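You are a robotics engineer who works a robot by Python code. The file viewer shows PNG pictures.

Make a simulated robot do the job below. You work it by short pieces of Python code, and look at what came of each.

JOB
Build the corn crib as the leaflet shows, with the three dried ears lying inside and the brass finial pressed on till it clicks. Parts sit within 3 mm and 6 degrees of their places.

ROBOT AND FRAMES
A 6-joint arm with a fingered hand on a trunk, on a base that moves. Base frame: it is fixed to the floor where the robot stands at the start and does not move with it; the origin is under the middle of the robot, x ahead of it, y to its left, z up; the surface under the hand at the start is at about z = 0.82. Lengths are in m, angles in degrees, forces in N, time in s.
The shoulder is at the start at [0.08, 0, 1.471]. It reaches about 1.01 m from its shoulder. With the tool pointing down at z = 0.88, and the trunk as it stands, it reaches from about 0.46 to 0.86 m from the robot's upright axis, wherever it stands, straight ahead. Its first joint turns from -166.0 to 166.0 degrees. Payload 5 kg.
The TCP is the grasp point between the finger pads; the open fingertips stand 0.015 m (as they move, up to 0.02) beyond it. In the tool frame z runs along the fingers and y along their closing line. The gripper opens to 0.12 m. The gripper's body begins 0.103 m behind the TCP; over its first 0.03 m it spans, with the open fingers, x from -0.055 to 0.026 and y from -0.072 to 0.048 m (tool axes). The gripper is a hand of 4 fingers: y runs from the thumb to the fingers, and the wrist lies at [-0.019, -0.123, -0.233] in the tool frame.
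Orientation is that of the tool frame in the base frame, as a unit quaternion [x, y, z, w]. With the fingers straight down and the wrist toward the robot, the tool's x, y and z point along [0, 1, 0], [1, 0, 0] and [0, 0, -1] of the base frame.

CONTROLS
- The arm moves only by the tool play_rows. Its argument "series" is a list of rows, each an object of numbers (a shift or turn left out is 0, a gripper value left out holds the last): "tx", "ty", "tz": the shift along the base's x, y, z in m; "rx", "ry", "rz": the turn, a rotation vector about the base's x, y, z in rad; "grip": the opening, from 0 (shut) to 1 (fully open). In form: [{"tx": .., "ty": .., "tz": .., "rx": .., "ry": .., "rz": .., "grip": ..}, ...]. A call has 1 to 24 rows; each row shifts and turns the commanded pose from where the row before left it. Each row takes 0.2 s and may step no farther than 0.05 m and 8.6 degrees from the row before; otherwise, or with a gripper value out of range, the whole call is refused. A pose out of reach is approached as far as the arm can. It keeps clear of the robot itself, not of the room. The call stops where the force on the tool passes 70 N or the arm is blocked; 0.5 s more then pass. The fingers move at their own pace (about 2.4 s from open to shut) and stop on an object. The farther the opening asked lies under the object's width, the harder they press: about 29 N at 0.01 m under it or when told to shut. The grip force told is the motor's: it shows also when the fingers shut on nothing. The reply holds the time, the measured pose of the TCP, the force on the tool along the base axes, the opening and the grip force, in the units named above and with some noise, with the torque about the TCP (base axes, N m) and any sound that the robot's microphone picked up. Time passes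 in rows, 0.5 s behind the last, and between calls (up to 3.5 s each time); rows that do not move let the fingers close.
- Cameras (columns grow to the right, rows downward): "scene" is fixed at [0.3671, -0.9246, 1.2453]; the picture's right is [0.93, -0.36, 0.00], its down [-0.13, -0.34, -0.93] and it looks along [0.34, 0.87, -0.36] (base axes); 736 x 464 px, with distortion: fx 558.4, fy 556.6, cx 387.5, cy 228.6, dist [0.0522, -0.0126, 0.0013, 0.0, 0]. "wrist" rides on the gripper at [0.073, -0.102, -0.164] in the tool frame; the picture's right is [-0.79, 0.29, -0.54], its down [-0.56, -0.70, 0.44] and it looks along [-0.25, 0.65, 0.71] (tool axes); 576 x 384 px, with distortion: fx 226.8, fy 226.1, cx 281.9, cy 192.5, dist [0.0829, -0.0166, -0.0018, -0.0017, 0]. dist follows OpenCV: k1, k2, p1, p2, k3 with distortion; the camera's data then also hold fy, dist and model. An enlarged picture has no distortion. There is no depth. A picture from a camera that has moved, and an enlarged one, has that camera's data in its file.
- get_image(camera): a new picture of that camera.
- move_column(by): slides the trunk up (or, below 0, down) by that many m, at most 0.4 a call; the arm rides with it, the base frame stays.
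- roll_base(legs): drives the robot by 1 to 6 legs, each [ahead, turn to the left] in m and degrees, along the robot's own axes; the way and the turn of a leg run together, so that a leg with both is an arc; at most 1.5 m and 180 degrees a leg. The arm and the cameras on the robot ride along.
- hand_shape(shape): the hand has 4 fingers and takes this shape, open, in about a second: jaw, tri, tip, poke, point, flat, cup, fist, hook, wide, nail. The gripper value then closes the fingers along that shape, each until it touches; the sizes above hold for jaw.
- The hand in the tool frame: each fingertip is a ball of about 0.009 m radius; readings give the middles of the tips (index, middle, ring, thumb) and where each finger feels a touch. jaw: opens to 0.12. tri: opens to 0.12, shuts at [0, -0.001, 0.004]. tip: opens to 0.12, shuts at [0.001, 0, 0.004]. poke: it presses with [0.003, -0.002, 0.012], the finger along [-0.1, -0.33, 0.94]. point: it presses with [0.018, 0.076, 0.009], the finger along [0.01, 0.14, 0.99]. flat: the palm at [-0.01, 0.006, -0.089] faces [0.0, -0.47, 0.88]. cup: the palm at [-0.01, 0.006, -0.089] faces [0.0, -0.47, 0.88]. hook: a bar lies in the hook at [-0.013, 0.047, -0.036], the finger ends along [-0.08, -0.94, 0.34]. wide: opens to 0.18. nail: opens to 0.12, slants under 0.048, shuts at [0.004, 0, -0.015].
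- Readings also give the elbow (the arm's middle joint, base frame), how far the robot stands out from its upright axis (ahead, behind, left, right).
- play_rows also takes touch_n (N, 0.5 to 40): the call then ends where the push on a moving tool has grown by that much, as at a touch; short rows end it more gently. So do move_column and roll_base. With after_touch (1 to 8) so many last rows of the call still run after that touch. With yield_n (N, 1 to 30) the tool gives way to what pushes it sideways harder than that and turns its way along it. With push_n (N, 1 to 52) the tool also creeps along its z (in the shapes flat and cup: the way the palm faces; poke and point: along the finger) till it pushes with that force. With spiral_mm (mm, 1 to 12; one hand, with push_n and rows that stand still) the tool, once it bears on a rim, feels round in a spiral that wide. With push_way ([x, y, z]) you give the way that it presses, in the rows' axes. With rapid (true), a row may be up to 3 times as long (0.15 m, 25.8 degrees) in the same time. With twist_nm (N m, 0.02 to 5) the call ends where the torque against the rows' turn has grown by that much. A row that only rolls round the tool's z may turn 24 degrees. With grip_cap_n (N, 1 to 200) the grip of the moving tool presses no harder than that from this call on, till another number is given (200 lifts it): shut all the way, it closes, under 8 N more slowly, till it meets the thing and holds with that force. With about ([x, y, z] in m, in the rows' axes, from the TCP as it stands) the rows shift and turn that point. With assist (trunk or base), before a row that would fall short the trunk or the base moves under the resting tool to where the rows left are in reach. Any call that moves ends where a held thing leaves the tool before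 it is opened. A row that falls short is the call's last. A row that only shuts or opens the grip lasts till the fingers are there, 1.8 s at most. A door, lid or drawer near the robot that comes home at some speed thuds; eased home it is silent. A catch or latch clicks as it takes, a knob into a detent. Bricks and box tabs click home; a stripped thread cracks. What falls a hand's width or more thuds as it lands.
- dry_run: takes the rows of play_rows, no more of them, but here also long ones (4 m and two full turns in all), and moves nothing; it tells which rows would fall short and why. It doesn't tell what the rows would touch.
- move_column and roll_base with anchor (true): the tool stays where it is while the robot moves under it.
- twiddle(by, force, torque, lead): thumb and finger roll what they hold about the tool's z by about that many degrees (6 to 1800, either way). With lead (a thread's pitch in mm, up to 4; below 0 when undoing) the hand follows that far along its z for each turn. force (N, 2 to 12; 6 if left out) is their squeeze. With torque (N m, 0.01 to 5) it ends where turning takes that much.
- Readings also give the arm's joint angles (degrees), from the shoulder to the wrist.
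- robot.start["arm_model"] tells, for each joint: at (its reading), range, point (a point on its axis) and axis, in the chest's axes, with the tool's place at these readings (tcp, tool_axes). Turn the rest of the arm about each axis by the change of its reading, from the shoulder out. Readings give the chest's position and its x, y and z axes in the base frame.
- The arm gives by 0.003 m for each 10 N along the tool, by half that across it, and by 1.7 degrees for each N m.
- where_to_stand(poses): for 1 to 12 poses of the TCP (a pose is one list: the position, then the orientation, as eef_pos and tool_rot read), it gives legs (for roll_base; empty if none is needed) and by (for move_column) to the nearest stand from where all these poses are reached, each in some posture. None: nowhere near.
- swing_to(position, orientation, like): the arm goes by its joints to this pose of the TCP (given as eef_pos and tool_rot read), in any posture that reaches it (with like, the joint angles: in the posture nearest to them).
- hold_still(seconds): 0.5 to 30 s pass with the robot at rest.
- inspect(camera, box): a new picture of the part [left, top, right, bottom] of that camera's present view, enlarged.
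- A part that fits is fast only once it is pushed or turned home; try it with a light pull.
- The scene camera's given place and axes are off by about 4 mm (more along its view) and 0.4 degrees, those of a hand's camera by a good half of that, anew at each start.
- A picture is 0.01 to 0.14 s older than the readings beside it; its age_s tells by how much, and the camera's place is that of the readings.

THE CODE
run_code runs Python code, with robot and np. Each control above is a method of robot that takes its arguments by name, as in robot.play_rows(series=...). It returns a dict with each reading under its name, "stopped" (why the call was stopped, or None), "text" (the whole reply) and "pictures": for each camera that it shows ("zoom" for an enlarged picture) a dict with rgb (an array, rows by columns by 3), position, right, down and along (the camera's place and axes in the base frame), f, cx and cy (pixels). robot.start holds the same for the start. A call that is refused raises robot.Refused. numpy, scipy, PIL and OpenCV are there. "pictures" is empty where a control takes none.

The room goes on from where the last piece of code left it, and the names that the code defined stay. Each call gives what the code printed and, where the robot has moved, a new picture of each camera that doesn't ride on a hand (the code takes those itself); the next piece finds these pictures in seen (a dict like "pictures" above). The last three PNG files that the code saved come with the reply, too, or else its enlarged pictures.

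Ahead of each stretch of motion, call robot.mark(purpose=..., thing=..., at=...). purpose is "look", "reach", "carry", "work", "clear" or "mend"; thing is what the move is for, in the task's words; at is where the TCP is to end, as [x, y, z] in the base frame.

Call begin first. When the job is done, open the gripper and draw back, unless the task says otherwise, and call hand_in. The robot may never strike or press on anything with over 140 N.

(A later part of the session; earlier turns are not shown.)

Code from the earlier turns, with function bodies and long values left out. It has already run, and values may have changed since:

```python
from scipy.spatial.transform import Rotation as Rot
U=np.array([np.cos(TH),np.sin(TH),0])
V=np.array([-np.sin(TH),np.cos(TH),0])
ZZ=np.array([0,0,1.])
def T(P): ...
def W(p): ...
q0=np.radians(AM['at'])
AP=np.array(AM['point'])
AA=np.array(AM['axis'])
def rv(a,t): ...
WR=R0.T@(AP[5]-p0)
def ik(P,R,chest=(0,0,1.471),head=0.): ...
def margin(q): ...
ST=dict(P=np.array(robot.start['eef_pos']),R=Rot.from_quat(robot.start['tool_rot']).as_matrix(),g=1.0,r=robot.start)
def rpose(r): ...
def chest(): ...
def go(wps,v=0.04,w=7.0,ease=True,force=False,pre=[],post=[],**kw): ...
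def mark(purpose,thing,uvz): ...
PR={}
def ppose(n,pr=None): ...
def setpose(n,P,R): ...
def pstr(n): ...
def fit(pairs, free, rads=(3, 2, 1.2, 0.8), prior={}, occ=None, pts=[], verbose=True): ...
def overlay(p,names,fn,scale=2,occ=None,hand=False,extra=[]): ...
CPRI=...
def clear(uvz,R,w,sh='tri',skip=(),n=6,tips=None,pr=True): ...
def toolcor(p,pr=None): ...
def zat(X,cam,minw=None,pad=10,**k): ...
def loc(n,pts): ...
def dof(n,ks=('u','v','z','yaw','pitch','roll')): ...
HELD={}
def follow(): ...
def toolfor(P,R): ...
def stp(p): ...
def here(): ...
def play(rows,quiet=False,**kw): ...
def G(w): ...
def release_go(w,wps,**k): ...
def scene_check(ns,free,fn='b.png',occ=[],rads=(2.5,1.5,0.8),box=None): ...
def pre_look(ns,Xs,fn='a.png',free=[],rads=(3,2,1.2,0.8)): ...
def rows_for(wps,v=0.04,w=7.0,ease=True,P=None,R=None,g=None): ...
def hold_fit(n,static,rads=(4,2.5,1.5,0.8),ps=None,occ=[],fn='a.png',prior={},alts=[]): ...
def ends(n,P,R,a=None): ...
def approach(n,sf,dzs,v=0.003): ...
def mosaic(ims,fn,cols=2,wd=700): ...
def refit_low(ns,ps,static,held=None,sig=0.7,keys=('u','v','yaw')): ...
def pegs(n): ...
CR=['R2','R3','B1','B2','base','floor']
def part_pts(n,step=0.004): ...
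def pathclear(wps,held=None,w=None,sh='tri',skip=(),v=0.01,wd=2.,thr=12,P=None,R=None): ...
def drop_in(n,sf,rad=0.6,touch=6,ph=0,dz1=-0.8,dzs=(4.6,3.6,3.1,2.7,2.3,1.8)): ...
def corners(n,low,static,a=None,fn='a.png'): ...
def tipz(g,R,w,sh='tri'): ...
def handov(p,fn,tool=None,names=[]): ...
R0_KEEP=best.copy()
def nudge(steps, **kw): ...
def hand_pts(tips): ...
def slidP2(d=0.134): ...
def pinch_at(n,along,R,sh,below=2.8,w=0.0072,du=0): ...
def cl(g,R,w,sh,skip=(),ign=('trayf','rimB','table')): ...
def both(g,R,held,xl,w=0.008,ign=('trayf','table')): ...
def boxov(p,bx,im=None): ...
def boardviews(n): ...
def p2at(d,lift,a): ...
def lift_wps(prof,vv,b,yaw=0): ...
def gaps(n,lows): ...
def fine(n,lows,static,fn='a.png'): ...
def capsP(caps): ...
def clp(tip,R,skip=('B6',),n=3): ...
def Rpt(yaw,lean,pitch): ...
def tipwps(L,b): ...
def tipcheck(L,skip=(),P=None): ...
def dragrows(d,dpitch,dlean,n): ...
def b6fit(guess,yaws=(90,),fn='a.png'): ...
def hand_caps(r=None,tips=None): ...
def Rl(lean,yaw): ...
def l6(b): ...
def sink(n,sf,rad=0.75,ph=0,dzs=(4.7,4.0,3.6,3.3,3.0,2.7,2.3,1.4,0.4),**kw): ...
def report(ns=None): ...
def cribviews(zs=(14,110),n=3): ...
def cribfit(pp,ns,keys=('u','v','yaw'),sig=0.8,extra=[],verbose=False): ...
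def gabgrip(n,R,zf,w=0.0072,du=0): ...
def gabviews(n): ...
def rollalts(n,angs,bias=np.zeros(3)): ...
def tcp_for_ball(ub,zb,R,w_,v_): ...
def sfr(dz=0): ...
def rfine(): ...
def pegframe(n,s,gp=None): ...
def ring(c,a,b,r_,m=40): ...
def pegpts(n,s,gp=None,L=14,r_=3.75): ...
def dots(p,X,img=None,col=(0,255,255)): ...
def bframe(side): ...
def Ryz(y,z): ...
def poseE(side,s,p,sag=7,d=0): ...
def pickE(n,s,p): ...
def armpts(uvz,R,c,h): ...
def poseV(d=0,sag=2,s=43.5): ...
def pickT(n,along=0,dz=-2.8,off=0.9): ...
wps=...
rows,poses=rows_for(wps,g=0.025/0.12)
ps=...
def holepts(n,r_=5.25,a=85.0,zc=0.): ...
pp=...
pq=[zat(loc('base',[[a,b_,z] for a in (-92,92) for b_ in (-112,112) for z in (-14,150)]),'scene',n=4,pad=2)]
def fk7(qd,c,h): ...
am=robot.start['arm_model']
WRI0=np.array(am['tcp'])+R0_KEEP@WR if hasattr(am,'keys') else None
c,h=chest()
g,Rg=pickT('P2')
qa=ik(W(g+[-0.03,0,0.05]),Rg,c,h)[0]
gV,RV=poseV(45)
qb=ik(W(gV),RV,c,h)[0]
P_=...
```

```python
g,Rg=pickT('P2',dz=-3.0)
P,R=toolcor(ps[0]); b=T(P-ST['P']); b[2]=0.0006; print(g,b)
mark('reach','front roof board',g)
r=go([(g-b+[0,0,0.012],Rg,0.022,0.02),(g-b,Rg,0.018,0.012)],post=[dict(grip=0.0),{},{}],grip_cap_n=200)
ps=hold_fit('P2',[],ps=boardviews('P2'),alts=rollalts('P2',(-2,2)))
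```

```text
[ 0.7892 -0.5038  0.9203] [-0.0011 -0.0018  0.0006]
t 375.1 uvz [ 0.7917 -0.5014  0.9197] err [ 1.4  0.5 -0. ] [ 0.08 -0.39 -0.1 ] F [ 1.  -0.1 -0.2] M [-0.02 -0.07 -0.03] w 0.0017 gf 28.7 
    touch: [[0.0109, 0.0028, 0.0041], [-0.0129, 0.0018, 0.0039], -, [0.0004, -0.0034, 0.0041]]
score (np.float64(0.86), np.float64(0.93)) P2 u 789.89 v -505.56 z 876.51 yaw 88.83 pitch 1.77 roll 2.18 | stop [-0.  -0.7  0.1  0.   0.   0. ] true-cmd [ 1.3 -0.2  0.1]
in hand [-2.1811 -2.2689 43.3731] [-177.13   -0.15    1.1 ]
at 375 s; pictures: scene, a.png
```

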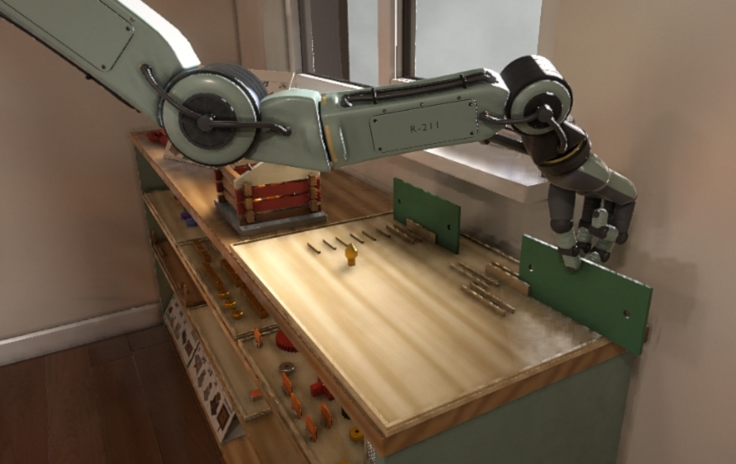

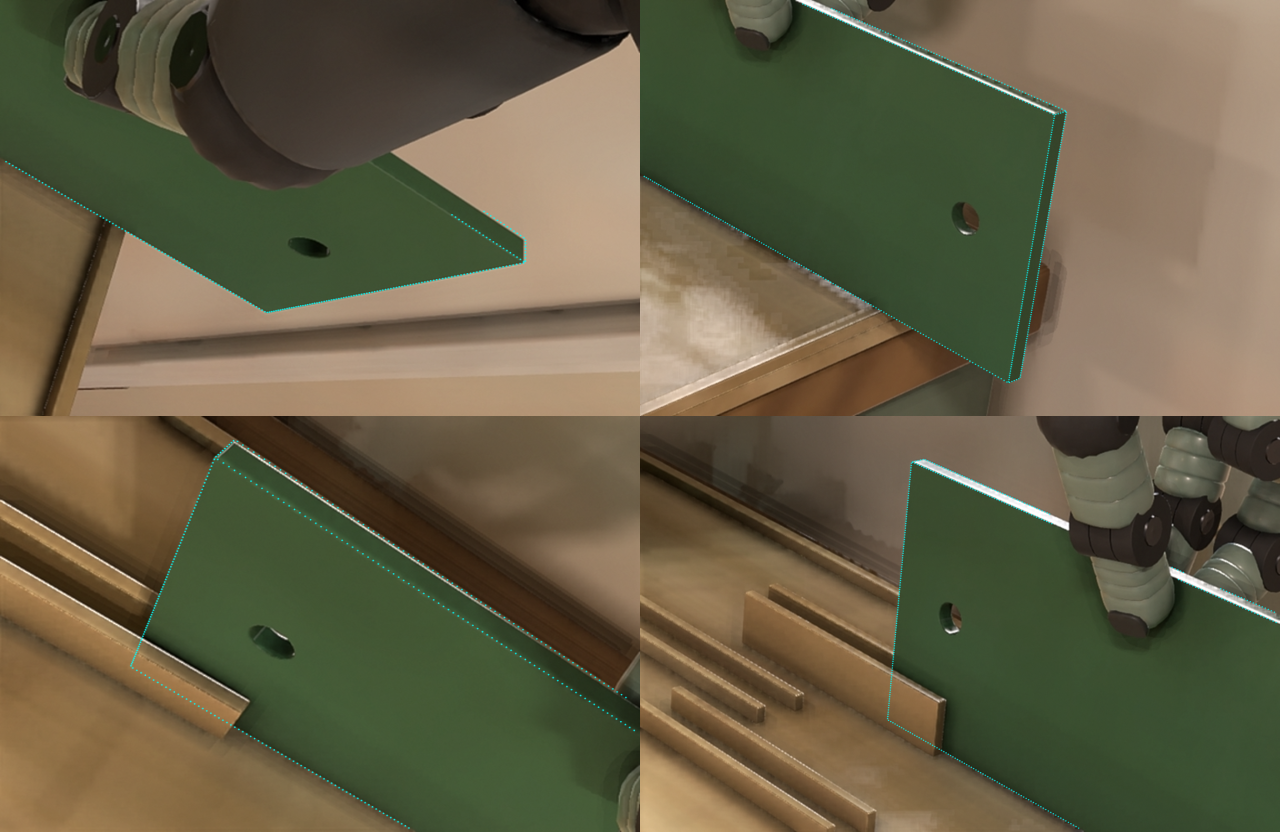

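```python
def bseat(side,d=0,dv=0,ds=0):
    c,e,nn,dn,_=bframe(side); return c+(nn*d+e*dv+dn*ds)/1000,np.c_[np.cross(nn,dn),nn,dn]
sf=lambda d=0: bseat(-1,d)
HELD0=dict(HELD)
def sagged(a):
    S_=rv([1,0,0],np.radians(-a)); c_=np.array([0,0,0.004]); HELD.update(P=c_+S_@(HELD0['P']-c_),R=S_@HELD0['R'])
sagged(2.6); print(HELD['P']*1000)
gV,RV=toolfor(*sf(25)); print(gV,np.round([T(RV[:,i]) for i in range(3)],2))
c,h=chest(); h0=here()
qa=ik(W(h0+[-0.03,0,0.05]),ST['R'],c,h)[0]; qb=ik(W(gV),RV,c,h)[0]
Rt=lambda t: fk7(qa+(qb-qa)*t,c,h)[1]
wps=[(h0+[0,0,0.03],ST['R'],None,0.02),(h0+[-0.03,0.0,0.06],Rt(0.0)),(np.array([0.70,-0.42,1.01]),Rt(0.14)),(np.array([0.63,-0.30,1.03]),Rt(0.3)),(np.array([0.56,-0.17,1.04]),Rt(0.48)),(np.array([0.50,-0.04,1.04]),Rt(0.66)),(np.array([0.462,0.08,1.02]),Rt(0.84)),(gV+[-0.012,-0.01,0.02],RV),(gV,RV,None,0.012)]
pathclear(wps,held='P2',w=0.002,thr=30)
rows,poses=rows_for(wps,v=0.035,w=6.5); print(len(rows))
for P_,R_,_ in poses[::3]:
    a=armpts(T(P_),R_,c,h); print(np.round(a[0][[0,1,3,4,5,6]]),np.round(a[2]*1000),np.round(a[3]*1000))
def merge(rows,k=2):
    out=[]
    for i in range(0,len(rows),k):
        t=np.zeros(3); Rr=np.eye(3)
        for r_ in rows[i:i+k]: t=t+[r_['tx'],r_['ty'],r_['tz']]; Rr=Rot.from_rotvec([r_['rx'],r_['ry'],r_['rz']]).as_matrix()@Rr
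        w_=Rot.from_matrix(Rr).as_rotvec(); out.append(dict(tx=float(t[0]),ty=float(t[1]),tz=float(t[2]),rx=float(w_[0]),ry=float(w_[1]),rz=float(w_[2])))
    return out
print(robot.dry_run(series=merge(rows))['text'])
```

```text
[-2.1811 -0.4805 43.4355]
[0.4729 0.1678 0.9536] [[-0.03 -1.    0.01]
 [ 0.47 -0.03 -0.88]
 [ 0.88 -0.02  0.47]]
hand {'B6': (15.1, 'm2', [473, 168, 954]), 'B4': (25.2, 'm2', [473, 168, 954])}
part {'table': (13.2, [790, -502, 930]), 'trayf': (9.2, [790, -502, 930]), 'rimR': (7.6, [790, -502, 930]), 'rP2a': (2.3, [790, -502, 930]), 'rP2b': (-1.3, [790, -502, 930]), 'ridge': (21.5, [473, 168, 954]), 'G2pegs': (25.0, [473, 168, 954]), 'pin': (22.9, [473, 168, 954]), 'G2': (24.8, [473, 168, 954]), 'G1': (25.0, [473, 168, 954]), 'G1pegs': (25.5, [473, 168, 954])}
reach 4
35
[ 23.  43.  58.  17. -67. -31.] [ 366. -352. 1139.] [ 666. -514. 1161.]
[ 23.  38.  77.  15. -82. -31.] [ 346. -340. 1115.] [ 632. -494. 1222.]
[ 16.  32.  94.   6. -96. -41.] [ 332. -296. 1088.] [ 611. -402. 1256.]
[   5.   26.  108.   -5. -105.  -51.] [ 307. -243. 1061.] [ 575. -289. 1269.]
[  -9.   20.  118.  -17. -110.  -62.] [ 272. -195. 1041.] [ 529. -177. 1267.]
[ -25.   15.  123.  -30. -111.  -72.] [ 229. -160. 1027.] [ 472.  -73. 1252.]
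[ -42.   10.  123.  -43. -109.  -79.] [ 186. -142. 1017.] [ 405.   21. 1223.]
[ -57.    8.  120.  -53. -107.  -85.] [ 155. -134. 1013.] [ 336.   98. 1189.]
[ -69.    6.  112.  -62. -101.  -89.] [ 134. -134. 1010.] [ 273.  153. 1134.]
[-77.   5. 102. -69. -94. -93.] [ 121. -134. 1010.] [ 223.  186. 1075.]
[-80.   4.  91. -78. -82. -93.] [ 115. -143. 1008.] [202. 188. 997.]
[-80.   6.  82. -82. -77. -90.] [ 119. -131. 1010.] [208. 194. 955.]
every row is in reach
fingertips at the last pose, as now bent (base frame): [[0.448, 0.234, 0.948], [0.445, 0.258, 0.949], [0.366, 0.267, 0.925], [0.437, 0.244, 0.964]]
at 375 s; pictures: scene
```

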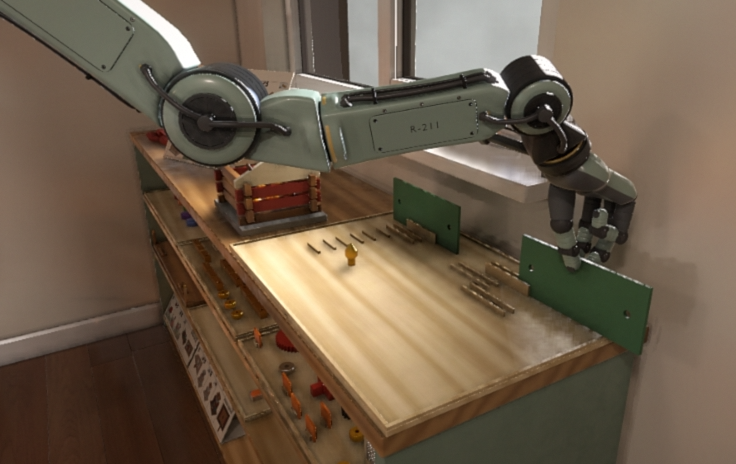

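```python
wps=[(h0+[-0.0008,0,0.028],ST['R'],None,0.015),(h0+[-0.03,0.0,0.055],Rt(0.0)),(np.array([0.70,-0.42,0.995]),Rt(0.14)),(np.array([0.63,-0.30,1.005]),Rt(0.3)),(np.array([0.56,-0.17,1.01]),Rt(0.48)),(np.array([0.50,-0.04,1.015]),Rt(0.66)),(np.array([0.455,0.08,1.005]),Rt(0.84)),(gV+[-0.012,-0.01,0.02],RV),(gV,RV,None,0.012)]
pathclear(wps,held='P2',w=0.002,thr=30)
rows,poses=rows_for(wps,v=0.038,w=7); print(len(rows))
mark('carry','front roof board',toolfor(*sf(4))[0])
k=len(rows)-24 if len(rows)>30 else 7
r=play(rows[:k]); rest=rows[k:]
if not r['stopped']: follow(); ps=hold_fit('P2',[],ps=boardviews('P2'),alts=rollalts('P2',(-3,3)))
```

```text
hand {'B6': (15.1, 'm2', [473, 168, 954]), 'B4': (25.2, 'm2', [473, 168, 954])}
part {'table': (13.2, [790, -502, 930]), 'trayf': (9.2, [790, -502, 930]), 'rimR': (7.7, [790, -502, 930]), 'rP2a': (1.9, [790, -502, 940]), 'rP2b': (-1.0, [790, -502, 930]), 'ridge': (21.5, [473, 168, 954]), 'G2pegs': (25.0, [473, 168, 954]), 'pin': (22.9, [473, 168, 954]), 'G2': (24.8, [473, 168, 954]), 'G1': (25.0, [473, 168, 954]), 'G1pegs': (25.5, [473, 168, 954])}
reach 8
33
t 377.4 uvz [ 0.669  -0.3625  0.9992] err [ 2.4  0.3 -0.6] [ 0.69 -0.64  0.04] F [-0.  -0.6 -1.9] M [ 0.01  0.01 -0.03] w 0.0017 gf 29.1 
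    touch: [[0.0101, 0.0033, 0.0041], [-0.0136, 0.0019, 0.0037], -, [-0.0001, -0.0026, 0.0028]]
score (np.float64(0.99), np.float64(0.94)) P2 u 665.41 v -384.51 z 962.37 yaw 119.56 pitch 22.05 roll 19.53 | stop [0.3 0.  0.4 0.  0.  0. ] true-cmd [ 2.7  0.3 -0.2]
in hand [-1.5176 -2.3351 43.3295] [-176.69    0.6     1.2 ]
at 377 s; pictures: scene, a.png
```

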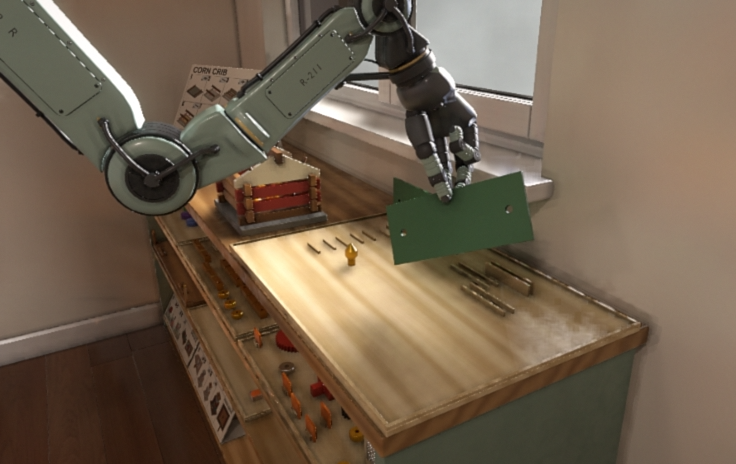

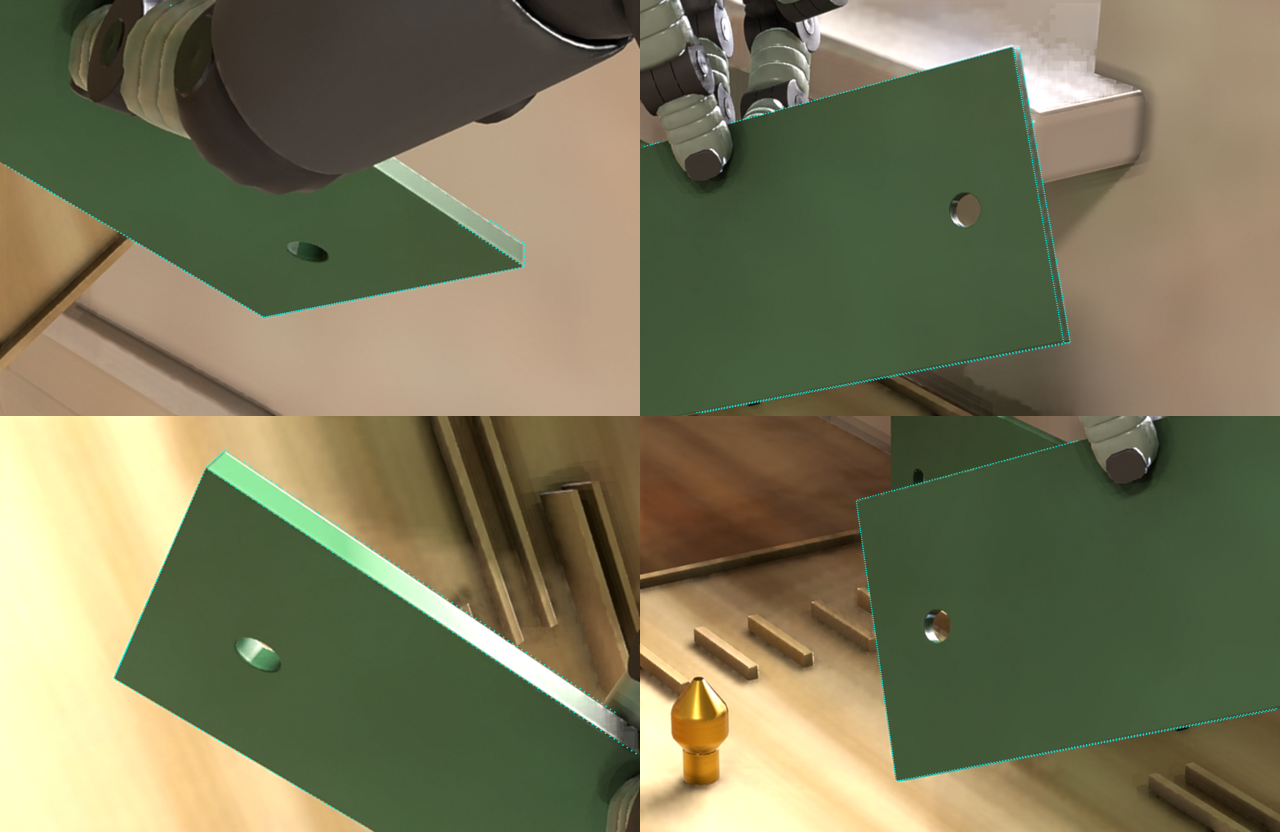

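```python
HELD0=dict(HELD); sagged(2.6)
r=play(rest)
follow()
STAT=['G1','G2','ridge','B6','B5','R4','B4','R1','R3','B1','base']
ps=hold_fit('P2',STAT,ps=boardviews('P2'),alts=rollalts('P2',(-6,-3,3)))
ends('P2',*sf(0))
```

```text
t 382.6 uvz [0.474  0.167  0.9527] err [ 1.1 -0.8 -0.9] [ 0.09  0.68 -0.16] F [ 0.7  0.5 -0.2] M [-0.01  0.   -0.02] w 0.0017 gf 28.9 
    touch: [[0.0103, 0.003, 0.0039], [-0.0132, 0.0029, 0.0037], -, [-0.0004, -0.003, 0.0035]]
score (np.float64(0.87), np.float64(0.61)) P2 u 513.32 v 167.50 z 975.12 yaw -92.89 pitch 0.11 roll 120.06 | stop [ 1.4 -0.   0.5 -0.1 -0.1 -0.1] true-cmd [ 2.4 -0.8 -0.4]
in hand [-1.7633 -1.9518 43.7968] [-177.4     0.98    0.42]
ends off [-7.19 -1.34 22.64] [-11.94  -1.17  22.81] roll 1.7
at 383 s; pictures: scene, a.png
```

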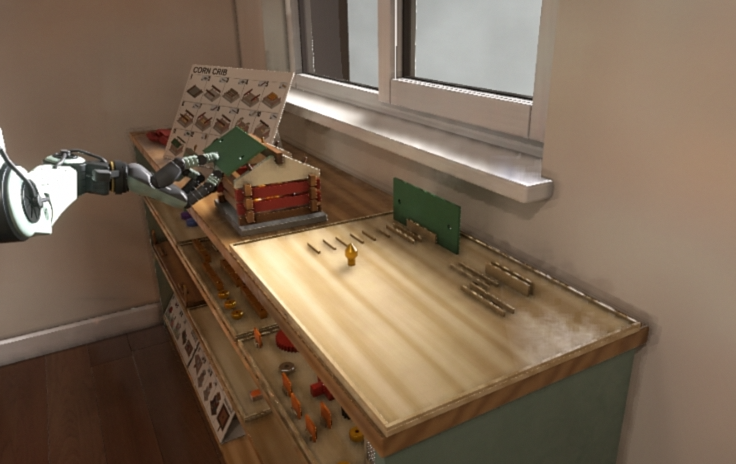

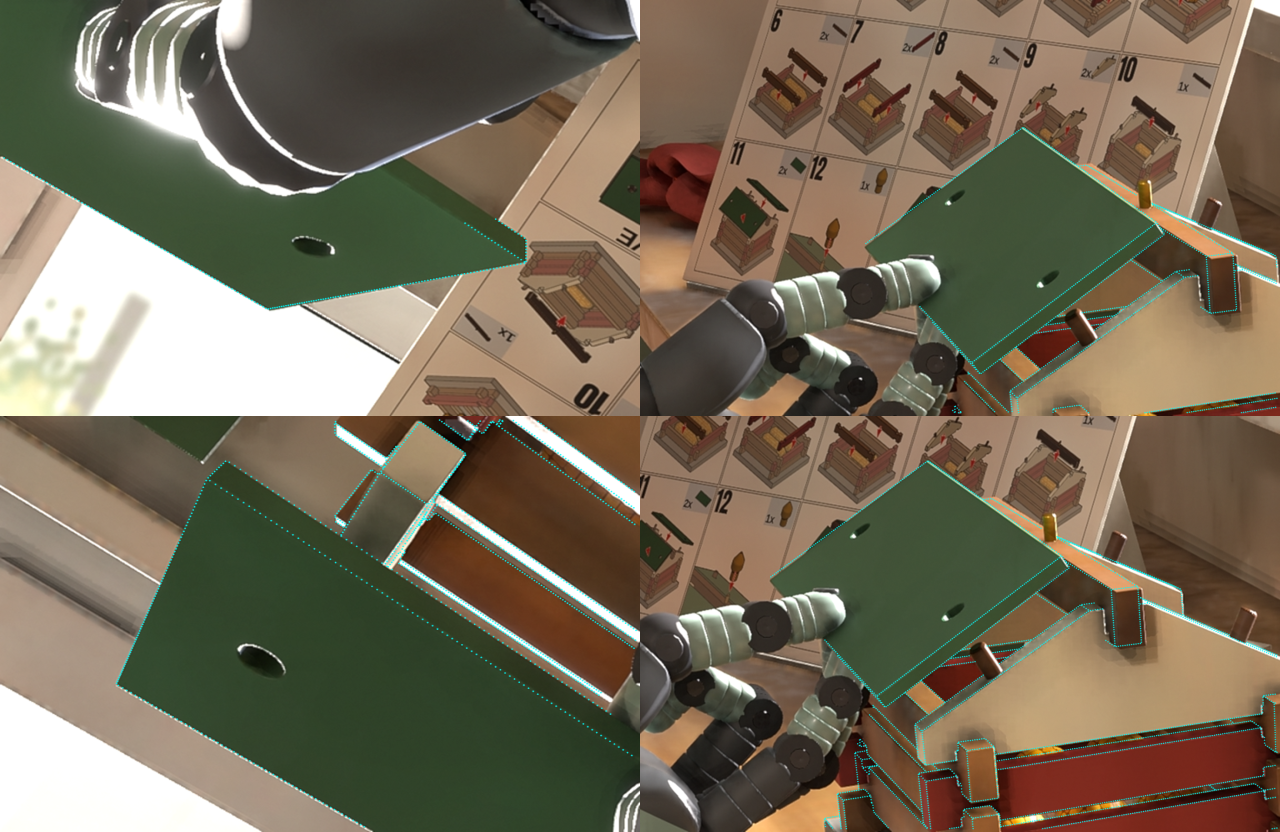

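```python
def holeoff(n,side):
    c,e,nn,dn,_=bframe(side); H=sorted(loc(n,[[s*85,0,0] for s in (-1,1)]),key=lambda x:x@V); o=[]
    for g_,hh in zip(('G1','G2'),H):
        s=np.sign(ppose(g_)[1][:,0]@U)*side; b=pegframe(g_,s)[0]; d=(hh-b)*1000; o.append([d@dn,d@e,d@nn-PR['bt']/2])
    R=ppose(n)[1]; print('hole-peg (down-slope, along, above): near',np.round(o[0],2),'far',np.round(o[1],2),'tilt',round(np.degrees(np.arcsin(R[:,2]@nn)),2)); return np.array(o)
def roofviews(n,side):
    pp=[]
    for g_ in ('G1','G2'):
        s=np.sign(ppose(g_)[1][:,0]@U)*side
        X=loc(g_,[[s*x,y,z] for x in (-10,100) for y in (-25,25) for z in (-5,70)]); pp+=[zat(X,'scene',pad=1,n=4,minw=122),zat(X,'wrist',pad=1,n=4,minw=96)]
    X=loc('G1',[[x,y,z] for x in (-90,90) for y in (-25,25) for z in (-50,60)]); pp+=[zat(X,'scene',pad=1,n=4,minw=122)]
    return [p for p in pp if p]
def rooffit(n,side,ps,lows=('G1','G2','ridge'),sig=0.5,fn='a.png',static=['B6','B5','R4','B4','R1','R3','B1','B3','B2','base'],show_=(0,1,2,3)):
    pp=roofviews(n,side); refit_low(list(lows),pp+ps,static,n,sig=sig,keys=('u','v','yaw')); print(pstr(n)); o=holeoff(n,side)
    Xp=np.vstack([pegpts(g_,s,r_=4.0) for g_ in ('G1','G2') for s in (-1,1)])
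    mosaic([dots(pp[i],np.vstack([holepts(n),Xp]),overlay(pp[i],[n]+list(lows)+static,None)) for i in show_ if i<len(pp)],fn); return o
PR['G2.roll']=0.8; PR['G2.v']=251.8; PR['G2.z']=917.9; PR['G2.pitch']=0.1; PR['G1.roll']=0.0; PR['G1.z']=917.8
o=rooffit('P2',-1,ps,sig=0.8)
```

```text
G1 u 576.42 v 81.23 z 917.80 yaw 177.77 pitch 0.08 roll 0.00
   G2 u 580.95 v 250.45 z 917.90 yaw 179.00 pitch 0.10 roll 0.80
   ridge u 578.93 v 165.37 z 957.89 yaw 87.83 pitch 0.47 roll 0.53
P2 u 513.26 v 167.09 z 975.07 yaw -92.94 pitch 0.11 roll 120.17
hole-peg (down-slope, along, above): near [-0.2  -1.49 25.59] far [-4.   -0.1  23.82] tilt -1.96
at 383 s; pictures: a.png
```

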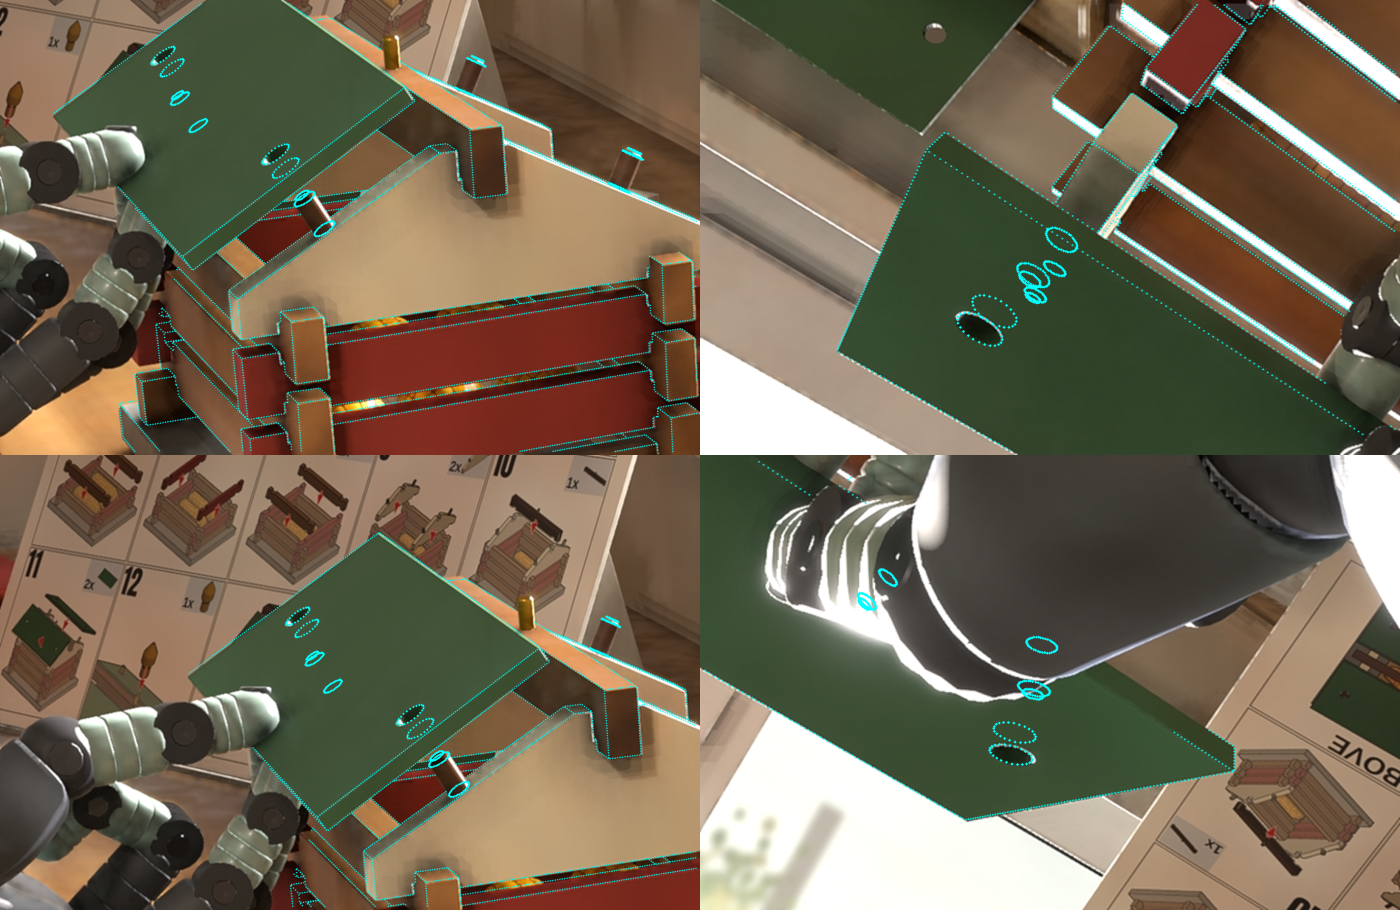

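```python
PR['G2.v']=251.6; PR['G2.yaw']=178.5; PR['G1.v']=81.6; PR['ridge.v']=166.6; PR['ridge.yaw']=88.5; PR['ridge.pitch']=0.1; PR['ridge.u']=578.7
pegs('G1');pegs('G2')
r=approach('P2',sf,(20,16.5))
ps=hold_fit('P2',STAT,ps=boardviews('P2'),rads=(2.5,1.5,0.8),fn=None)
o=rooffit('P2',-1,ps,lows=('G1',),static=['G2','ridge','B6','B5','R4','B4','R1','R3','B1','B3','B2','base'],sig=0.4)
```

```text
t 383.7 uvz [0.4754 0.1678 0.9474] err [ 1.2 -0.7  0.7] [ 0.03  0.55 -0.41] F [ 0.  -0.3  0.1] M [-0.05  0.01  0.01] w 0.0017 gf 29.1 
    touch: [[0.0107, 0.0036, 0.004], [-0.0125, 0.0027, 0.0032], -, [-0.0008, -0.0028, 0.0031]]
score (np.float64(0.83), np.float64(0.78)) P2 u 514.80 v 169.09 z 968.71 yaw -91.67 pitch -0.18 roll 118.30 | stop [ 0.8 -0.2  0.6 -0.1 -0.1 -0. ] true-cmd [ 2.1 -0.9  1.2]
in hand [-1.7737 -1.9849 43.6917] [-177.43    1.01    0.27]
   G1 u 576.36 v 80.96 z 917.80 yaw 177.65 pitch 0.08 roll 0.00
P2 u 514.74 v 168.85 z 968.68 yaw -91.66 pitch -0.20 roll 118.43
hole-peg (down-slope, along, above): near [-0.37  0.44 18.76] far [-0.39  0.1  18.  ] tilt -0.2
at 384 s; pictures: scene, a.png
```

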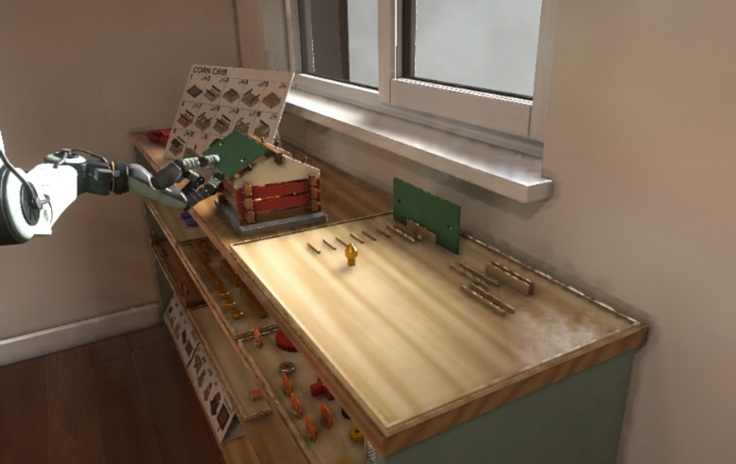

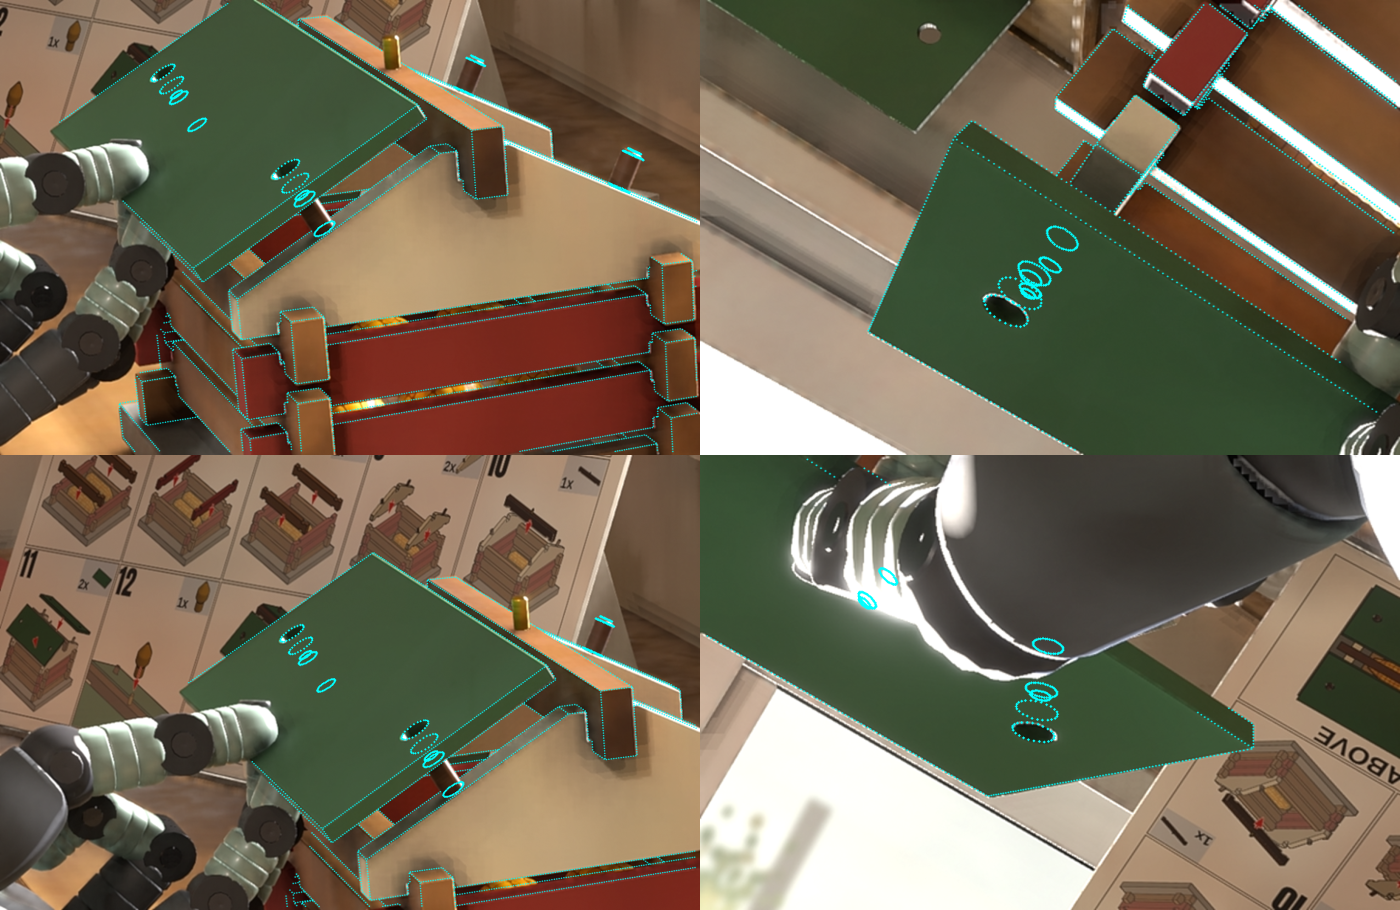

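```python
for d in (7,5,3):
    g,R=toolfor(*sf(d)); print(d,[clear(g,R,w_,skip=('P2',),pr=False,n=2) for w_ in (0.002,0.009,0.012)])
r=approach('P2',sf,(15,12,9,5.5),v=0.002)
ps=hold_fit('P2',STAT,ps=boardviews('P2'),rads=(3,2,1.2,0.8),fn=None,alts=[sf(14)])
o=rooffit('P2',-1,ps,lows=('G1',),static=['G2','ridge','B6','B5','R4','B4','R1','R3','B1','B3','B2','base'],sig=0.4)
```

```text
7 [[(6.0, 'B6', 'mn'), (11.7, 'B4', 'm2')], [(3.9, 'B6', 'in'), (8.8, 'B4', 'm2')], [(2.8, 'B6', 'in'), (7.7, 'B4', 'm2')]]
5 [[(5.0, 'B6', 'mn'), (9.9, 'B4', 'm2')], [(2.4, 'B6', 'in'), (7.2, 'B4', 'm2')], [(1.7, 'B6', 'in'), (6.1, 'B4', 'm2')]]
3 [[(3.4, 'B6', 'in'), (8.2, 'B4', 'm2')], [(1.4, 'B6', 'in'), (5.6, 'B4', 'm2')], [(0.8, 'B6', 'in'), (4.6, 'B4', 'm2')]]
t 385.6 uvz [0.4805 0.1679 0.9371] err [ 0.6 -0.2  1.7] [-0.21  0.35 -0.53] F [-0.1 -0.4 -0.6] M [0.   0.01 0.  ] w 0.0017 gf 29.0 
    touch: [[0.0103, 0.0023, 0.0042], [-0.0121, 0.003, 0.0041], -, [-0.001, -0.003, 0.0032]]
score (np.float64(0.87), np.float64(0.79)) P2 u 519.77 v 168.87 z 957.57 yaw -91.68 pitch -0.18 roll 118.11 | stop [ 0.6 -0.5 -0.2 -0.1 -0.1  0. ] true-cmd [ 1.2 -0.7  1.6]
in hand [-1.783  -1.9769 43.7813] [-177.47    1.04    0.24]
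   G1 u 576.15 v 80.90 z 917.80 yaw 177.54 pitch 0.08 roll 0.00
P2 u 519.80 v 168.91 z 957.48 yaw -91.69 pitch -0.20 roll 118.25
hole-peg (down-slope, along, above): near [0.33 0.6  6.42] far [0.43 0.29 5.71] tilt -0.02
at 386 s; pictures: scene, a.png
```

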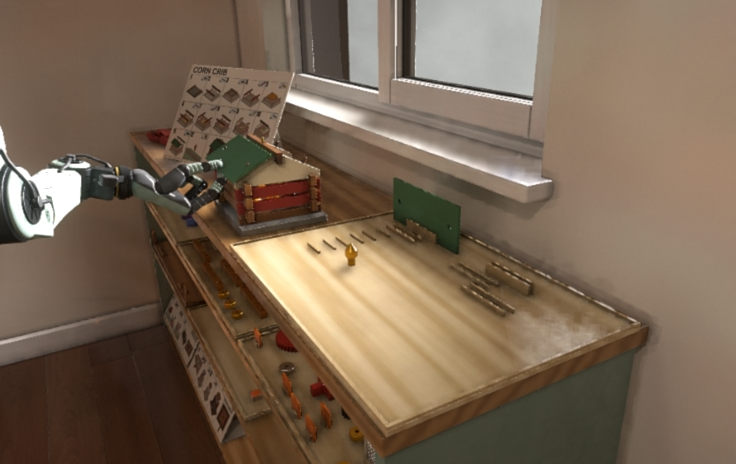

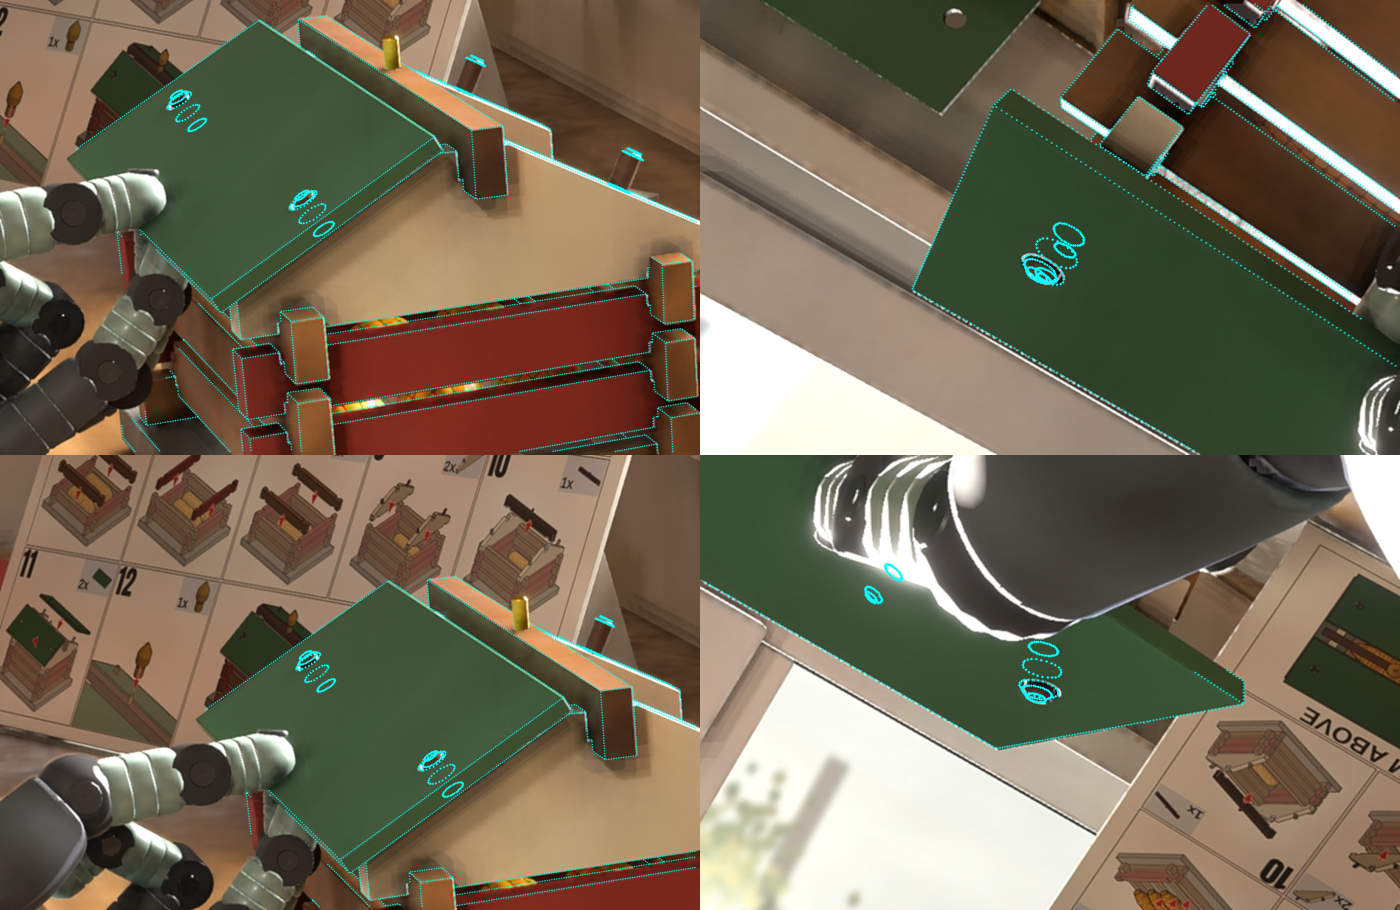

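```python
c_,e_,n_,dn_,_=bframe(-1); tn,td=T(n_),T(dn_)
r=approach('P2',sf,(3.3,),v=0.003)
h0=here()
mark('clear','front roof board',h0+td*0.045-tn*0.002)
r=release_go(0.009,[(h0+td*0.005-tn*0.0007,ST['R'],0.013,0.004),(h0+td*0.022-tn*0.001,ST['R'],0.018,0.012),(h0+td*0.04+tn*0.008,ST['R'],0.022,0.02)])
setpose('P2',*bseat(-1,0,0,0.8)); CR.append('P2')
pp=roofviews('P2',-1)+boardviews('P2')
wp=[p for p in pp if p['cam']=='wrist']; sk=stp(wp[0])
fit([(p,CR) for p in pp],sk+dof('P2'),rads=(3,2,1.2,0.8),prior={**{k:CPRI[k] for k in sk},**{k:(PR[k],3) for k in dof('P2')}}); holeoff('P2',-1)
mosaic([overlay(p,CR,None) for p in pp[:4]],'a.png')
```

```text
t 386.1 uvz [0.481  0.1672 0.9328] err [-0.5 -0.4 -0.3] [ 0.19  0.42 -0.24] F [-0.6 -1.1 -0.2] M [ 0.03  0.   -0.02] w 0.0017 gf 29.1 
    touch: [[0.0115, 0.003, 0.0041], [-0.0134, 0.0032, 0.0038], -, [-0.0008, -0.0039, 0.003]]
t 388.6 uvz [0.4417 0.1684 0.92  ] err [-0.8 -0.3 -1.2] [ 0.19  0.42 -0.24] F [-0.   0.4  0.6] M [ 0.   -0.04  0.  ] w 0.0224 gf 0.1 
fit n=6073 med|res| 0.17 mm P2.u=522.16(0.05) P2.v=168.79(0.08) P2.z=951.56(0.04) P2.yaw=-91.50(0.03) P2.pitch=0.06(0.02) P2.roll=118.24(0.06)
hole-peg (down-slope, along, above): near [ 0.97  0.54 -0.38] far [ 1.2   0.23 -0.15] tilt -0.02
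at 389 s; pictures: scene, a.png
```

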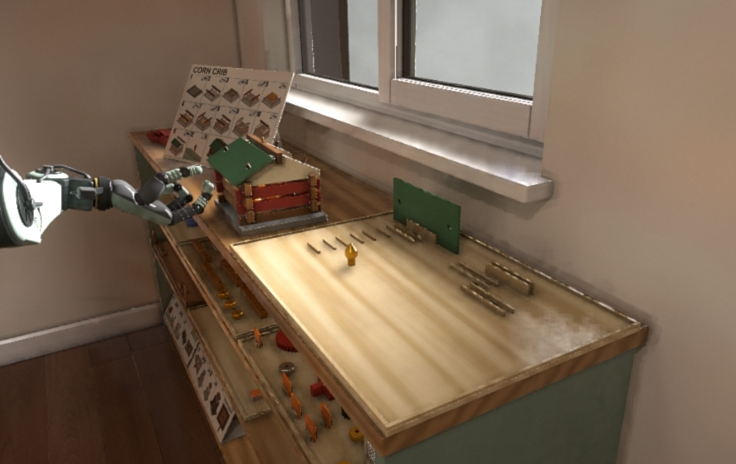

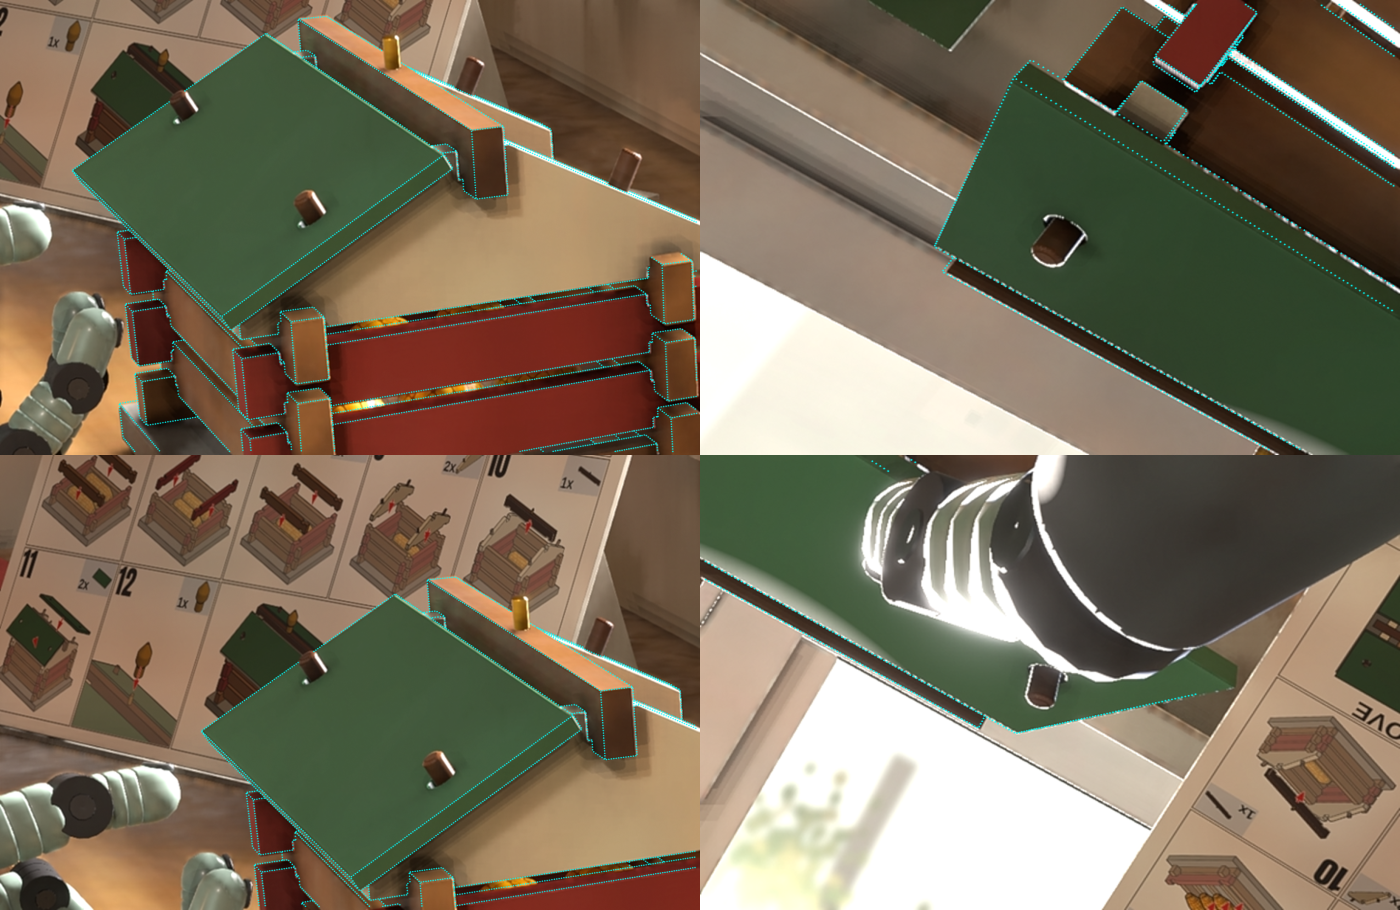

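```python
p=scene_check(['P1'],['P1.u','P1.v','P1.yaw','P1.roll'],fn='b.png')
def pickE(n,s,p,ins=2.5,off=0.9):
    P,R=ppose(n); p=np.radians(p); y=-R[:,1]; return T(P+R@np.array([-110+ins,0,s])/1000+y*off/1000),Ryz(y,np.cos(p)*R[:,0]-np.sin(p)*R[:,2])
c,h=chest(); print(c,h,ST['r']['trunk travel left (down, up)'])
for s,p_ in ((3,10),(5,9),(5,8),(2,11)):
    g,R=pickE('P1',s,p_); print(s,p_,np.round(g*1000,1),clear(g,R,0.022,skip=('P1',),pr=False,n=4))
    print('    lifted',[clear(g+[0,0,dz],R,0.002,skip=('P1',),pr=False,n=1) for dz in (0.025,0.035,0.045)])
g,Rg=pickE('P1',4,9.5)
for z in (1.22,1.25,1.28,1.31):
    print(z,[(lambda a: None if a is None else (int(margin(a[0])),np.round(a[0][[0,1,3,4,5,6]]).astype(int).tolist(),np.round(a[2]*1000)))(armpts(g+d,Rg,[c[0],c[1],z],h)) for d in ([0,0,0],[0,-0.035,0.005])])
```

```text
fit n=235 med|res| 0.18 mm P1.u=790.27(0.21) P1.v=-130.19(0.34) P1.yaw=89.86(0.07) P1.roll=-0.23(0.20)
[ 0.0509 -0.1938  1.4111] 4.5 [-0.69, 0.15]
3 10 [ 790.9 -237.7  876.5] [(-8.2, 'rP2b', 'p3'), (-6.5, 'rP2a', 'p3'), (7.4, 'trayf', 'p3'), (9.8, 'rXb', 'p3')]
    lifted [[(4.8, 'sill', 'p1')], [(-4.5, 'sill', 'p1')], [(-10.5, 'sill', 'p1')]]
5 9 [ 790.9 -237.7  878.5] [(-8.2, 'rP2b', 'p3'), (-6.6, 'rP2a', 'p3'), (7.7, 'trayf', 'p3'), (9.4, 'rG2a', 'wrist')]
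    lifted [[(4.3, 'sill', 'p1')], [(-4.9, 'sill', 'p1')], [(-10.6, 'sill', 'p1')]]
5 8 [ 790.9 -237.7  878.5] [(-10.1, 'rP2b', 'p3'), (-8.6, 'rP2a', 'p3'), (6.0, 'trayf', 'p3'), (6.5, 'rG2a', 'wrist')]
    lifted [[(5.9, 'sill', 'p1')], [(-3.5, 'sill', 'p1')], [(-10.4, 'sill', 'p1')]]
2 11 [ 790.9 -237.7  875.5] [(-7.2, 'rP2b', 'p3'), (-5.5, 'rP2a', 'p3'), (8.1, 'trayf', 'p3'), (11.0, 'rXb', 'p3')]
    lifted [[(4.2, 'sill', 'p1')], [(-5.0, 'sill', 'p1')], [(-10.6, 'sill', 'p1')]]
1.22 [(37, [20, 39, 52, 82, -78, -3], array([ 358., -327.,  929.])), (34, [23, 43, 46, 83, -80, -6], array([ 367., -348.,  947.]))]
1.25 [(38, [20, 40, 45, 84, -77, -9], array([ 363., -329.,  964.])), (35, [23, 44, 38, 84, -79, -12], array([ 374., -351.,  985.]))]
1.28 [(33, [20, 43, 35, 85, -76, -17], array([ 373., -334., 1006.])), (22, [23, 48, 25, 86, -79, -22], array([ 390., -360., 1038.]))]
1.31 [None, None]
at 389 s; pictures: b.png
```

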